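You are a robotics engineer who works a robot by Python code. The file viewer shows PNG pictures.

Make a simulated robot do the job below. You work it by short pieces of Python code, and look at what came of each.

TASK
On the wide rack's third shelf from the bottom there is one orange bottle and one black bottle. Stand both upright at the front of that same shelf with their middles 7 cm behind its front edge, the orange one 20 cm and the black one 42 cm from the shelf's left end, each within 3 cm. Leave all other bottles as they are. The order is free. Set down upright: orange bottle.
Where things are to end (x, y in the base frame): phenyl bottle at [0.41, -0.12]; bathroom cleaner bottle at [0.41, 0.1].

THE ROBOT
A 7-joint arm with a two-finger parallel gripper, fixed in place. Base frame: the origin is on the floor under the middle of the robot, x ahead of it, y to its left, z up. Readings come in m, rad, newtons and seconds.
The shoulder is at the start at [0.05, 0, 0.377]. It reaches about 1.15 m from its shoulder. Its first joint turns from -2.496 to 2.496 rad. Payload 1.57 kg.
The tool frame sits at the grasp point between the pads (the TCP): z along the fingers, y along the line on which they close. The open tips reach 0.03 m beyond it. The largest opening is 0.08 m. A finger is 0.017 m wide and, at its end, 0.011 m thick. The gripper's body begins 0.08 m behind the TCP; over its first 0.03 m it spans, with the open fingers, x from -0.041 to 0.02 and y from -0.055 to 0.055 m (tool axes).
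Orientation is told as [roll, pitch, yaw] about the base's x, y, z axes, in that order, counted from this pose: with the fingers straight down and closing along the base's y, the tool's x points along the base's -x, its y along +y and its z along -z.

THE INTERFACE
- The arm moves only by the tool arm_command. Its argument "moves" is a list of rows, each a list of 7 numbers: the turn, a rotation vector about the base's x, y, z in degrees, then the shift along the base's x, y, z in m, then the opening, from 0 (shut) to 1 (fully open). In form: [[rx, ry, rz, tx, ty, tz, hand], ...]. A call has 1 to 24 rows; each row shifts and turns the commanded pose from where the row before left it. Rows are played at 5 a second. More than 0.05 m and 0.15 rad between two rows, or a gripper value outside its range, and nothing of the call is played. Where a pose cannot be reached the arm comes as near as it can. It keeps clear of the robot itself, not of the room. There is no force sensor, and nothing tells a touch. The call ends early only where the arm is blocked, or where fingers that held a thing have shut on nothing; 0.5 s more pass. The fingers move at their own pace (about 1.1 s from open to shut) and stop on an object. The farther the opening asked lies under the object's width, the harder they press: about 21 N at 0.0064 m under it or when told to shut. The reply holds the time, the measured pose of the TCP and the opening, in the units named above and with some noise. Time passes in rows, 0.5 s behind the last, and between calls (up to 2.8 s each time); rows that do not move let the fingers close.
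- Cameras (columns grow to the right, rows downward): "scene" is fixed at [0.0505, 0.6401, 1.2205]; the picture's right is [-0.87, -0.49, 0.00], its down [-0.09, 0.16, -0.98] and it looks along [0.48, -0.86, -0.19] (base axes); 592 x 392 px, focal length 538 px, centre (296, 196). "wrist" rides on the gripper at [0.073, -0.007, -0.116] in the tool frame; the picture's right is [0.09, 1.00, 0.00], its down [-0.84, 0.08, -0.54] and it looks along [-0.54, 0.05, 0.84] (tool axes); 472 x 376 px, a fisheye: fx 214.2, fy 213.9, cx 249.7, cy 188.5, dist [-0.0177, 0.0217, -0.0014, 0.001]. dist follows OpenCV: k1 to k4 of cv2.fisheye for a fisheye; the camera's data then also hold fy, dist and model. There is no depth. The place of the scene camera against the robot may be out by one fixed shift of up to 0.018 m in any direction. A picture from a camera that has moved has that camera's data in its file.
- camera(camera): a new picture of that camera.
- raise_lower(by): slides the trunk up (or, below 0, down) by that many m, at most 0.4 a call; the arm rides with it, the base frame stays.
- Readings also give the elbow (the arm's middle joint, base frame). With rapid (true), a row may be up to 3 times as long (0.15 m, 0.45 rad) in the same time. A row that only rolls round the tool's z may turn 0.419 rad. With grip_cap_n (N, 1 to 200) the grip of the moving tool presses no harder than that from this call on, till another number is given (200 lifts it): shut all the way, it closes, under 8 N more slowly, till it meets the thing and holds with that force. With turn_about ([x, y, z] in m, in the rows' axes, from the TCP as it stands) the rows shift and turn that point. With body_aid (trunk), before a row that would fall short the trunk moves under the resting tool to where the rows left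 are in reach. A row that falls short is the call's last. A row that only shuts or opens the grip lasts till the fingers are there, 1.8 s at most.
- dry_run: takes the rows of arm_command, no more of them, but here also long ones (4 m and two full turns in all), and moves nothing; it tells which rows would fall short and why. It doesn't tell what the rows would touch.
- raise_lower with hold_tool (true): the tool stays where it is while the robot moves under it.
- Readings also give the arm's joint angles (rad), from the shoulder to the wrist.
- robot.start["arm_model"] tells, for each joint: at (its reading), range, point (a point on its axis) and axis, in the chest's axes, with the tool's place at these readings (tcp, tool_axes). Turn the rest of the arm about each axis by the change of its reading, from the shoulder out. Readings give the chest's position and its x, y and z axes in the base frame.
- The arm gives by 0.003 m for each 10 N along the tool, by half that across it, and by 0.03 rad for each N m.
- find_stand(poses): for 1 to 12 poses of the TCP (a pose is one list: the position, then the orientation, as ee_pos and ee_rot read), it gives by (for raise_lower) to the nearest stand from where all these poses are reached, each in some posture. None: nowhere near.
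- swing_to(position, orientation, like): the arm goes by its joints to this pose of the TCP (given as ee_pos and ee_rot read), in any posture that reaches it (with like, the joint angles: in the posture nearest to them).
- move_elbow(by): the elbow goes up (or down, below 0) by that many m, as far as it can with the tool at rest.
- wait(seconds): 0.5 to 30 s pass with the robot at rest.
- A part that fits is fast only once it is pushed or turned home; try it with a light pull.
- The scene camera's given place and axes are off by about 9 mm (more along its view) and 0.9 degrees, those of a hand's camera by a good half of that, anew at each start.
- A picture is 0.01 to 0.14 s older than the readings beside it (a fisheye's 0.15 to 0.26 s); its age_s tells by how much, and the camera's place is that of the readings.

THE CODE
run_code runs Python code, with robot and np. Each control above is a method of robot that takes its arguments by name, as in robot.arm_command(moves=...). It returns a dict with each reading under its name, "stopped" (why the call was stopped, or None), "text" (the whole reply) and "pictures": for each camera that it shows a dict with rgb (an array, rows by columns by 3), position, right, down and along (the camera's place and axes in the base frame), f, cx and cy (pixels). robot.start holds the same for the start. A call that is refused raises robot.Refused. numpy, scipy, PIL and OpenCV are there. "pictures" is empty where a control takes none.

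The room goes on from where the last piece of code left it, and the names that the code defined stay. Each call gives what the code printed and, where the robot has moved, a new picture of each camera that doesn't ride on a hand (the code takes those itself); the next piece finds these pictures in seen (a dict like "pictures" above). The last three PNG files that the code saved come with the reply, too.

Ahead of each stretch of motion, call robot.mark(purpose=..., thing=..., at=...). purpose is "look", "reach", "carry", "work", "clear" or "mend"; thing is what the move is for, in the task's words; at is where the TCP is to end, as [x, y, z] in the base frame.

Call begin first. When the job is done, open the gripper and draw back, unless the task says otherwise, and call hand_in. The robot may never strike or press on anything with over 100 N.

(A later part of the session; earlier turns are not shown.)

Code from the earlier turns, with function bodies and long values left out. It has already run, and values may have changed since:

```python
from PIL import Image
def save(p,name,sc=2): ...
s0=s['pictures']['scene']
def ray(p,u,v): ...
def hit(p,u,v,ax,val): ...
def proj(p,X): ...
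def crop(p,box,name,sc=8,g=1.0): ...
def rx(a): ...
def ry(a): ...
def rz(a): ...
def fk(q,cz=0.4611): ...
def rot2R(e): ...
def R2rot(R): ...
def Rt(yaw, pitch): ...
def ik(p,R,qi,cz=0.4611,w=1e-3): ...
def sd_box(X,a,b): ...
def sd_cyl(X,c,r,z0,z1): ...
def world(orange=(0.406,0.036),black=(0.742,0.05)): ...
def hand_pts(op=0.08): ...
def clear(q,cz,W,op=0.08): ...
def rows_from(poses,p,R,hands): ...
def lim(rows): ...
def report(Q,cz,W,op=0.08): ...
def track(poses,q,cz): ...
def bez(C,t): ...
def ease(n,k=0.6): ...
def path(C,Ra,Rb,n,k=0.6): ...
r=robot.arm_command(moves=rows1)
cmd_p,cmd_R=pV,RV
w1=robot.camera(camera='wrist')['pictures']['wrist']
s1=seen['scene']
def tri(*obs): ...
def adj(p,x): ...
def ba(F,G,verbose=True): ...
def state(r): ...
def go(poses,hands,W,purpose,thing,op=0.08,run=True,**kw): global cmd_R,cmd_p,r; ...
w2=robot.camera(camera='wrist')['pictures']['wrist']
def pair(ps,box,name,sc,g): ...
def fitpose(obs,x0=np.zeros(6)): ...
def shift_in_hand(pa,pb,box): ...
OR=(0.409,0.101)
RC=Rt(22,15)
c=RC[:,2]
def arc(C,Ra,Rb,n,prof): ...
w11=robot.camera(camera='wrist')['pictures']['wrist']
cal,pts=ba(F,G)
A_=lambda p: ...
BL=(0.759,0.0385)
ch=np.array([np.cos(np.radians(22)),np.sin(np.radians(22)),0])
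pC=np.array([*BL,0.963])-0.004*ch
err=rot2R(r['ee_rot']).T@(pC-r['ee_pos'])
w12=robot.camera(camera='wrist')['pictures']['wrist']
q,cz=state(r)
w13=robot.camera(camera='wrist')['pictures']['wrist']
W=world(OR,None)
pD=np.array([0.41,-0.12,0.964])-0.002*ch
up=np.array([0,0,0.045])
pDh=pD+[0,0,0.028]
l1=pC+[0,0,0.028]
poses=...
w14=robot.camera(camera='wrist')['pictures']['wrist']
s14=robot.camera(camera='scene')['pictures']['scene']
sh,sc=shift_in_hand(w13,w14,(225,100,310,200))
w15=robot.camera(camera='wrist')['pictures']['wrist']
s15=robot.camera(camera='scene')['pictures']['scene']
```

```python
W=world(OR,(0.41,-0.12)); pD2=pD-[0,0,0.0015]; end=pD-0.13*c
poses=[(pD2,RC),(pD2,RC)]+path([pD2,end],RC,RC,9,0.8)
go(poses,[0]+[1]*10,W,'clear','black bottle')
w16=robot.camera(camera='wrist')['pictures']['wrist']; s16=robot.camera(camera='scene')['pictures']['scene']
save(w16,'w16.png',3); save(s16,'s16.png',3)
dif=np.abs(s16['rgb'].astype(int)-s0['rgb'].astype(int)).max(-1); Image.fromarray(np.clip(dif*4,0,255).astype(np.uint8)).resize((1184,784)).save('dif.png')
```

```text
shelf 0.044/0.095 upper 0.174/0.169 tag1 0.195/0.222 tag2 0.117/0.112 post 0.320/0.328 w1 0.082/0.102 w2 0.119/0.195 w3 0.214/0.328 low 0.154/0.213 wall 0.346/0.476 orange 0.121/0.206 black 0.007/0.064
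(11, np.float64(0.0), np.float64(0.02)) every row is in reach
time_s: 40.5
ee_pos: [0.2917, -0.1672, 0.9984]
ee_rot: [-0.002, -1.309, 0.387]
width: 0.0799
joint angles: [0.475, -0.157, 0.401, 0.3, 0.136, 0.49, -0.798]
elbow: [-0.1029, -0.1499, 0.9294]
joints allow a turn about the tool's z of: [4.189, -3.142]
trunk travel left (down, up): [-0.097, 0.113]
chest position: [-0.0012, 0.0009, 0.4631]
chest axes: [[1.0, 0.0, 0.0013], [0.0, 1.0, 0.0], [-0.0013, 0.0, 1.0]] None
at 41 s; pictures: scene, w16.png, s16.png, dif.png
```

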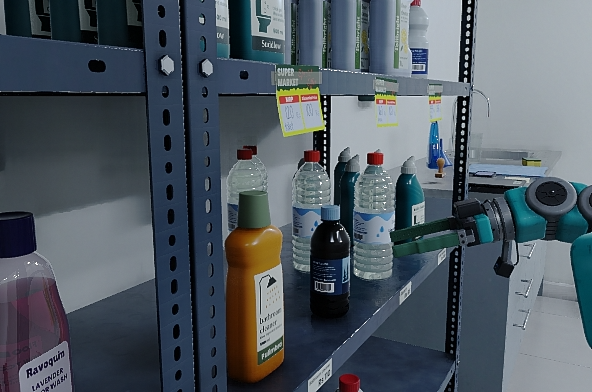

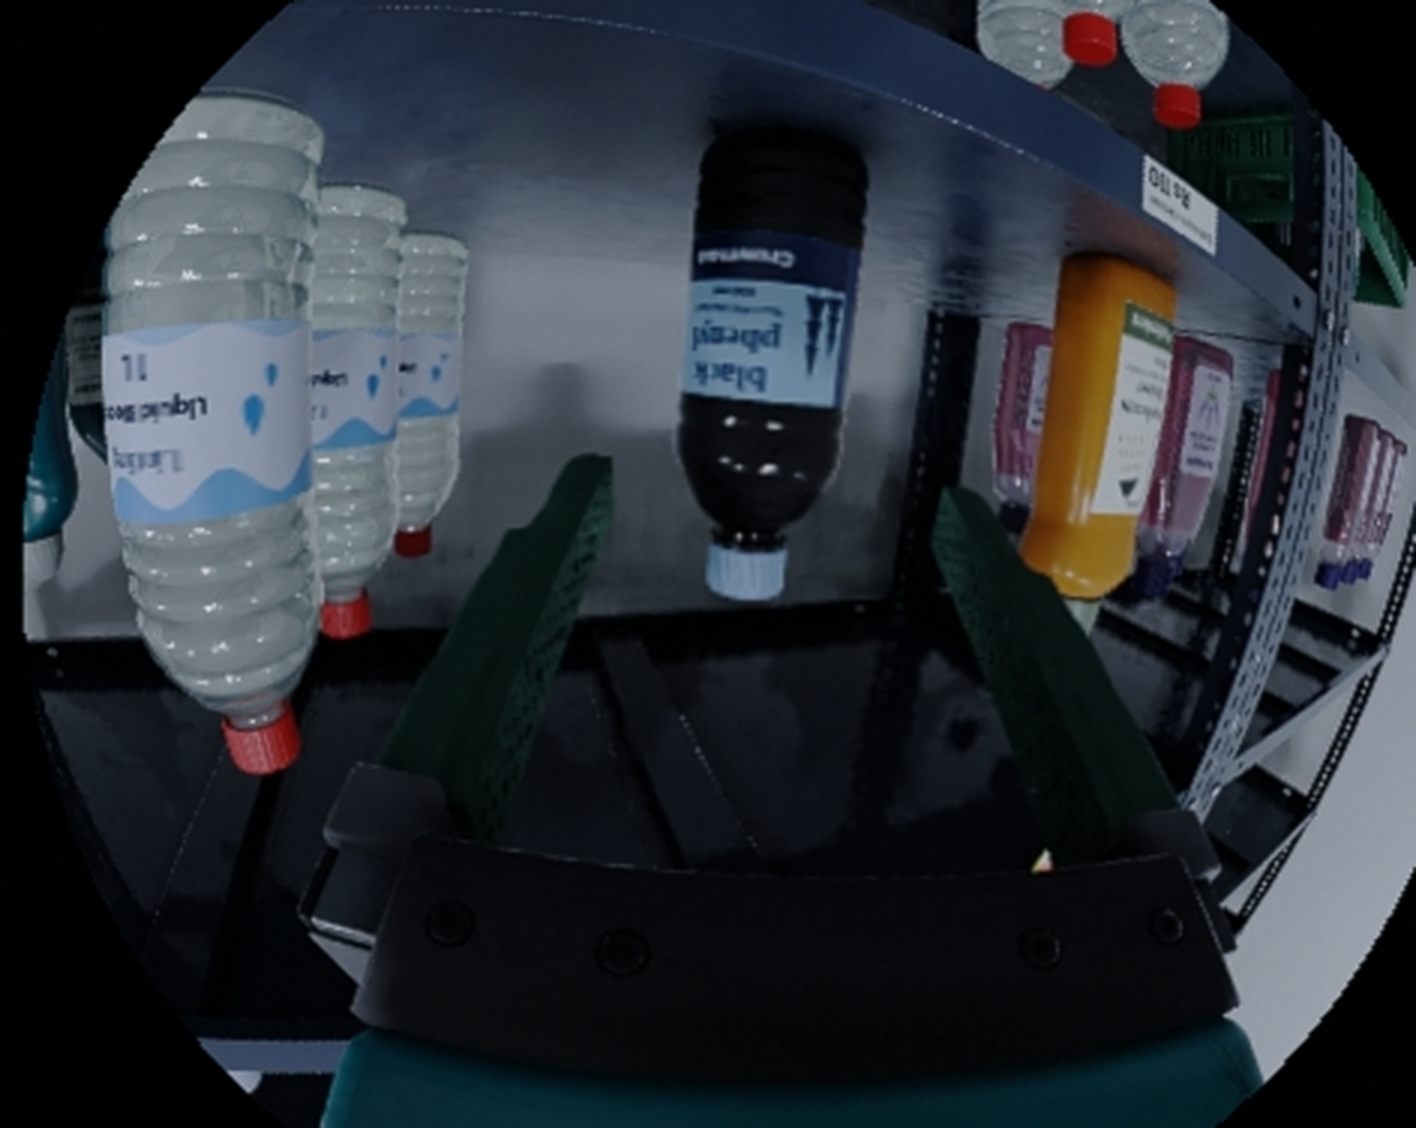

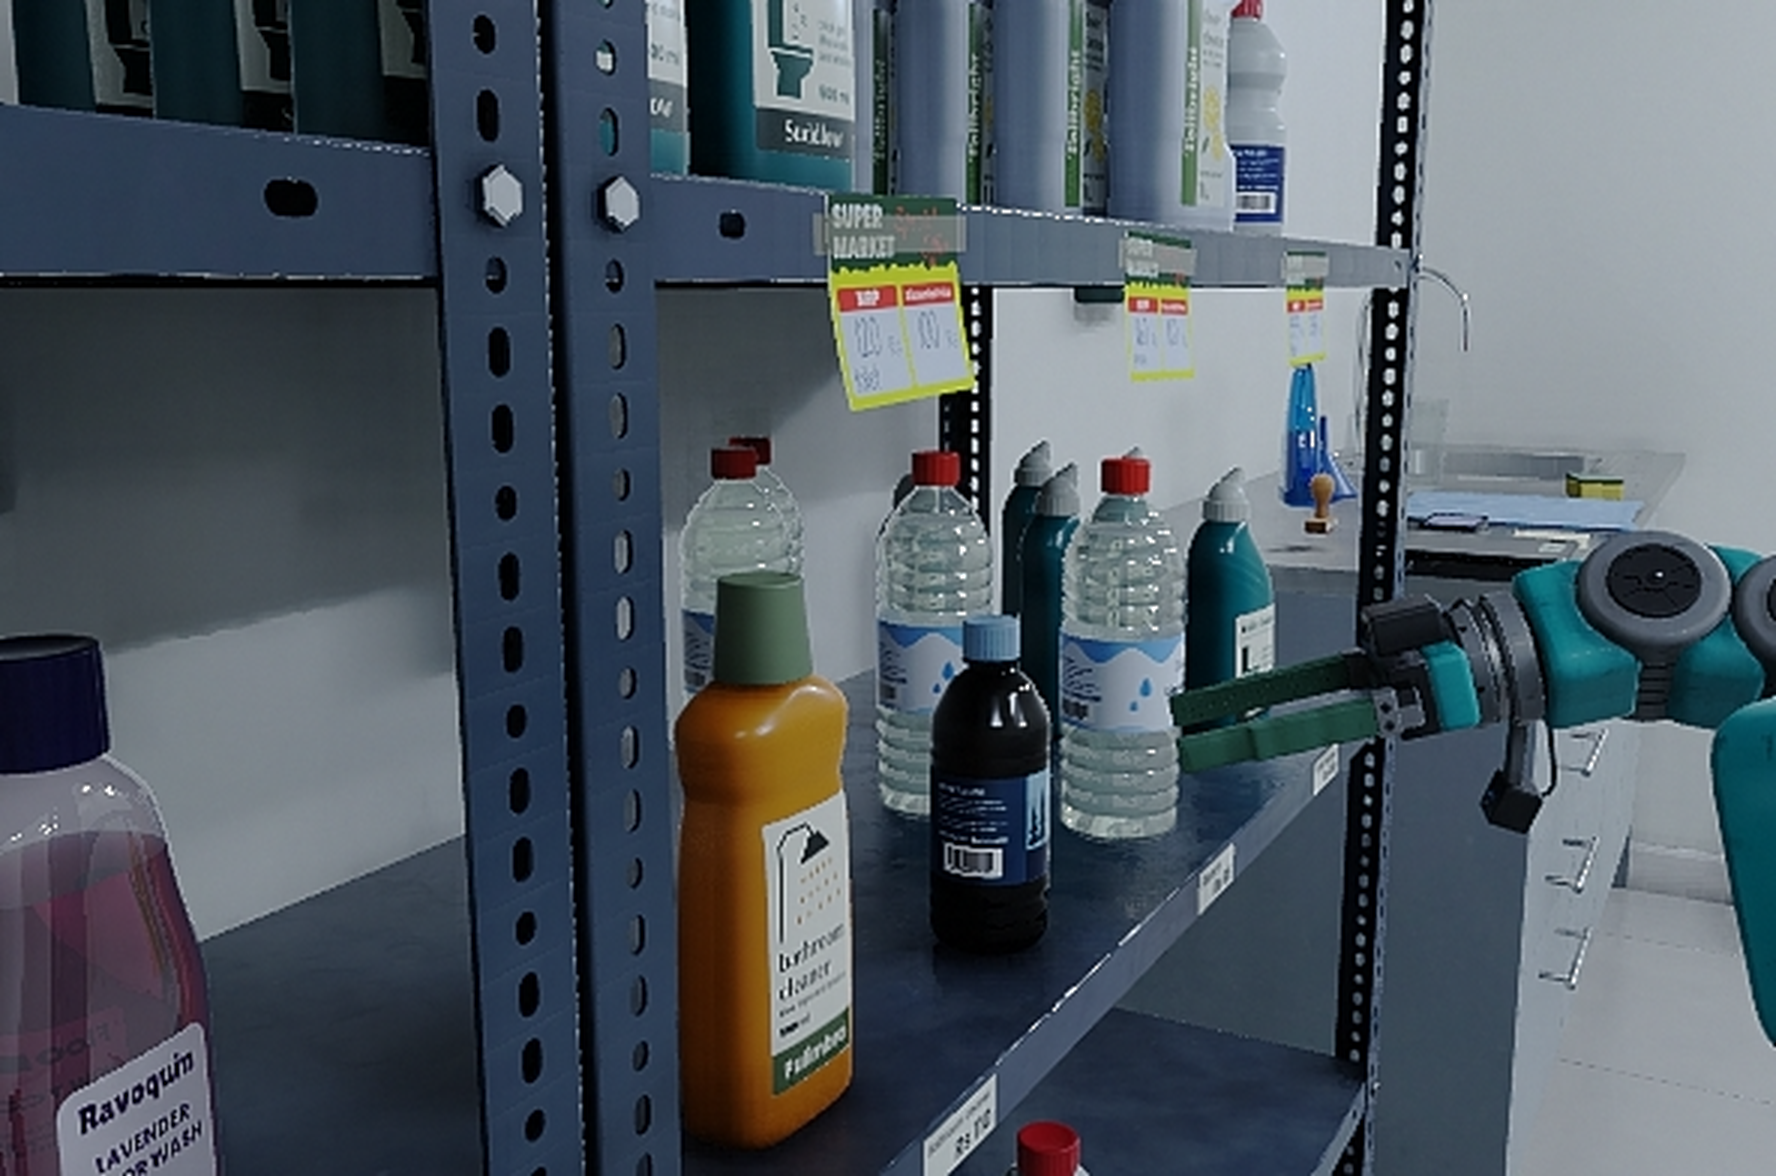

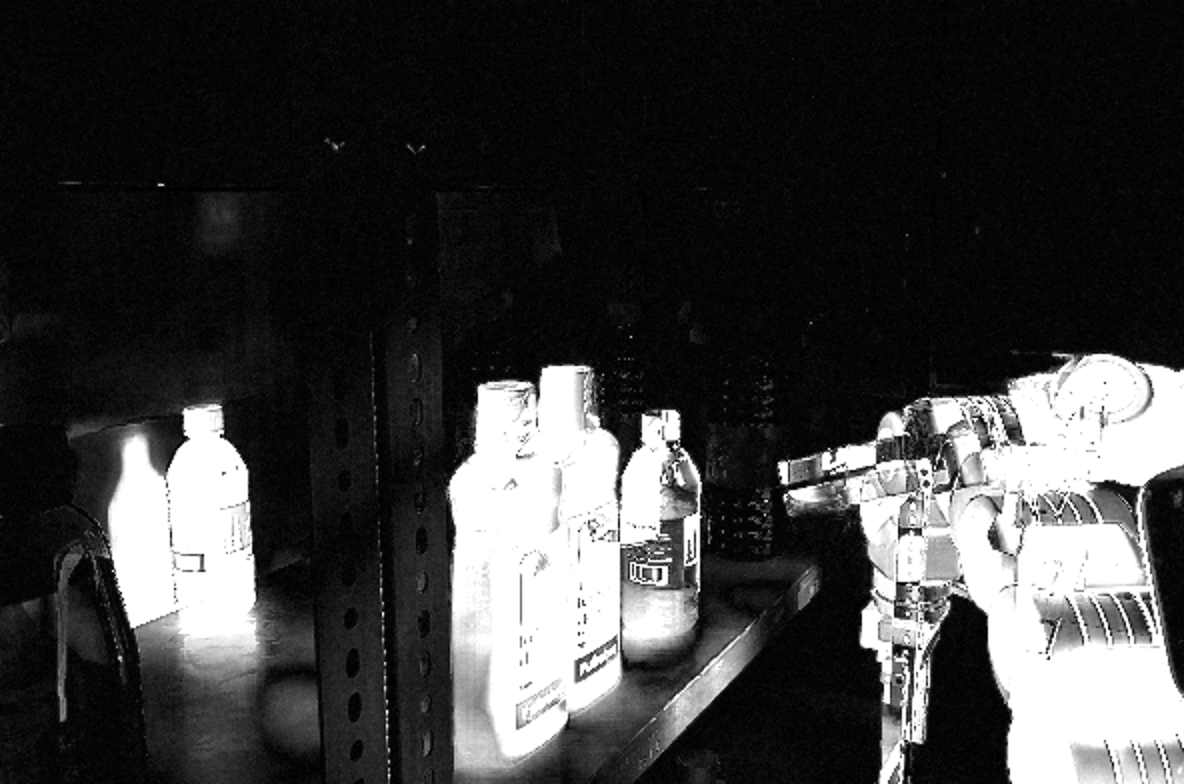

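```python
print('black',tri((A_(s16),991/3,620/3),(A_(w16),745/3,589/3)))
fitpose([('ocap',s16,760/3,579/3),('lTL',s16,762/3,825/3),('lTR',s16,844/3,792/3),('lBL',s16,773/3,1096/3),('lBR',s16,850/3,1046/3),('lTR',w16,1091/3,513/3),('lBR',w16,1127/3,303/3)]);
```

```text
black (array([ 0.4096, -0.1197,  1.0531]), [0.0012, 0.0012])
base [0.4086 0.1043 0.8742] rot [-0.0946  0.1337  0.5138] res [ 0.1 -1.3 -0.4  0.4  0.2 -1.3  0.1  1.1 -0.1 -0.2  0.4 -0.5  0.  -1.1]
at 41 s; pictures: none, as the robot has not moved
```

Request:
hand_in()

```text
Handed in.
```

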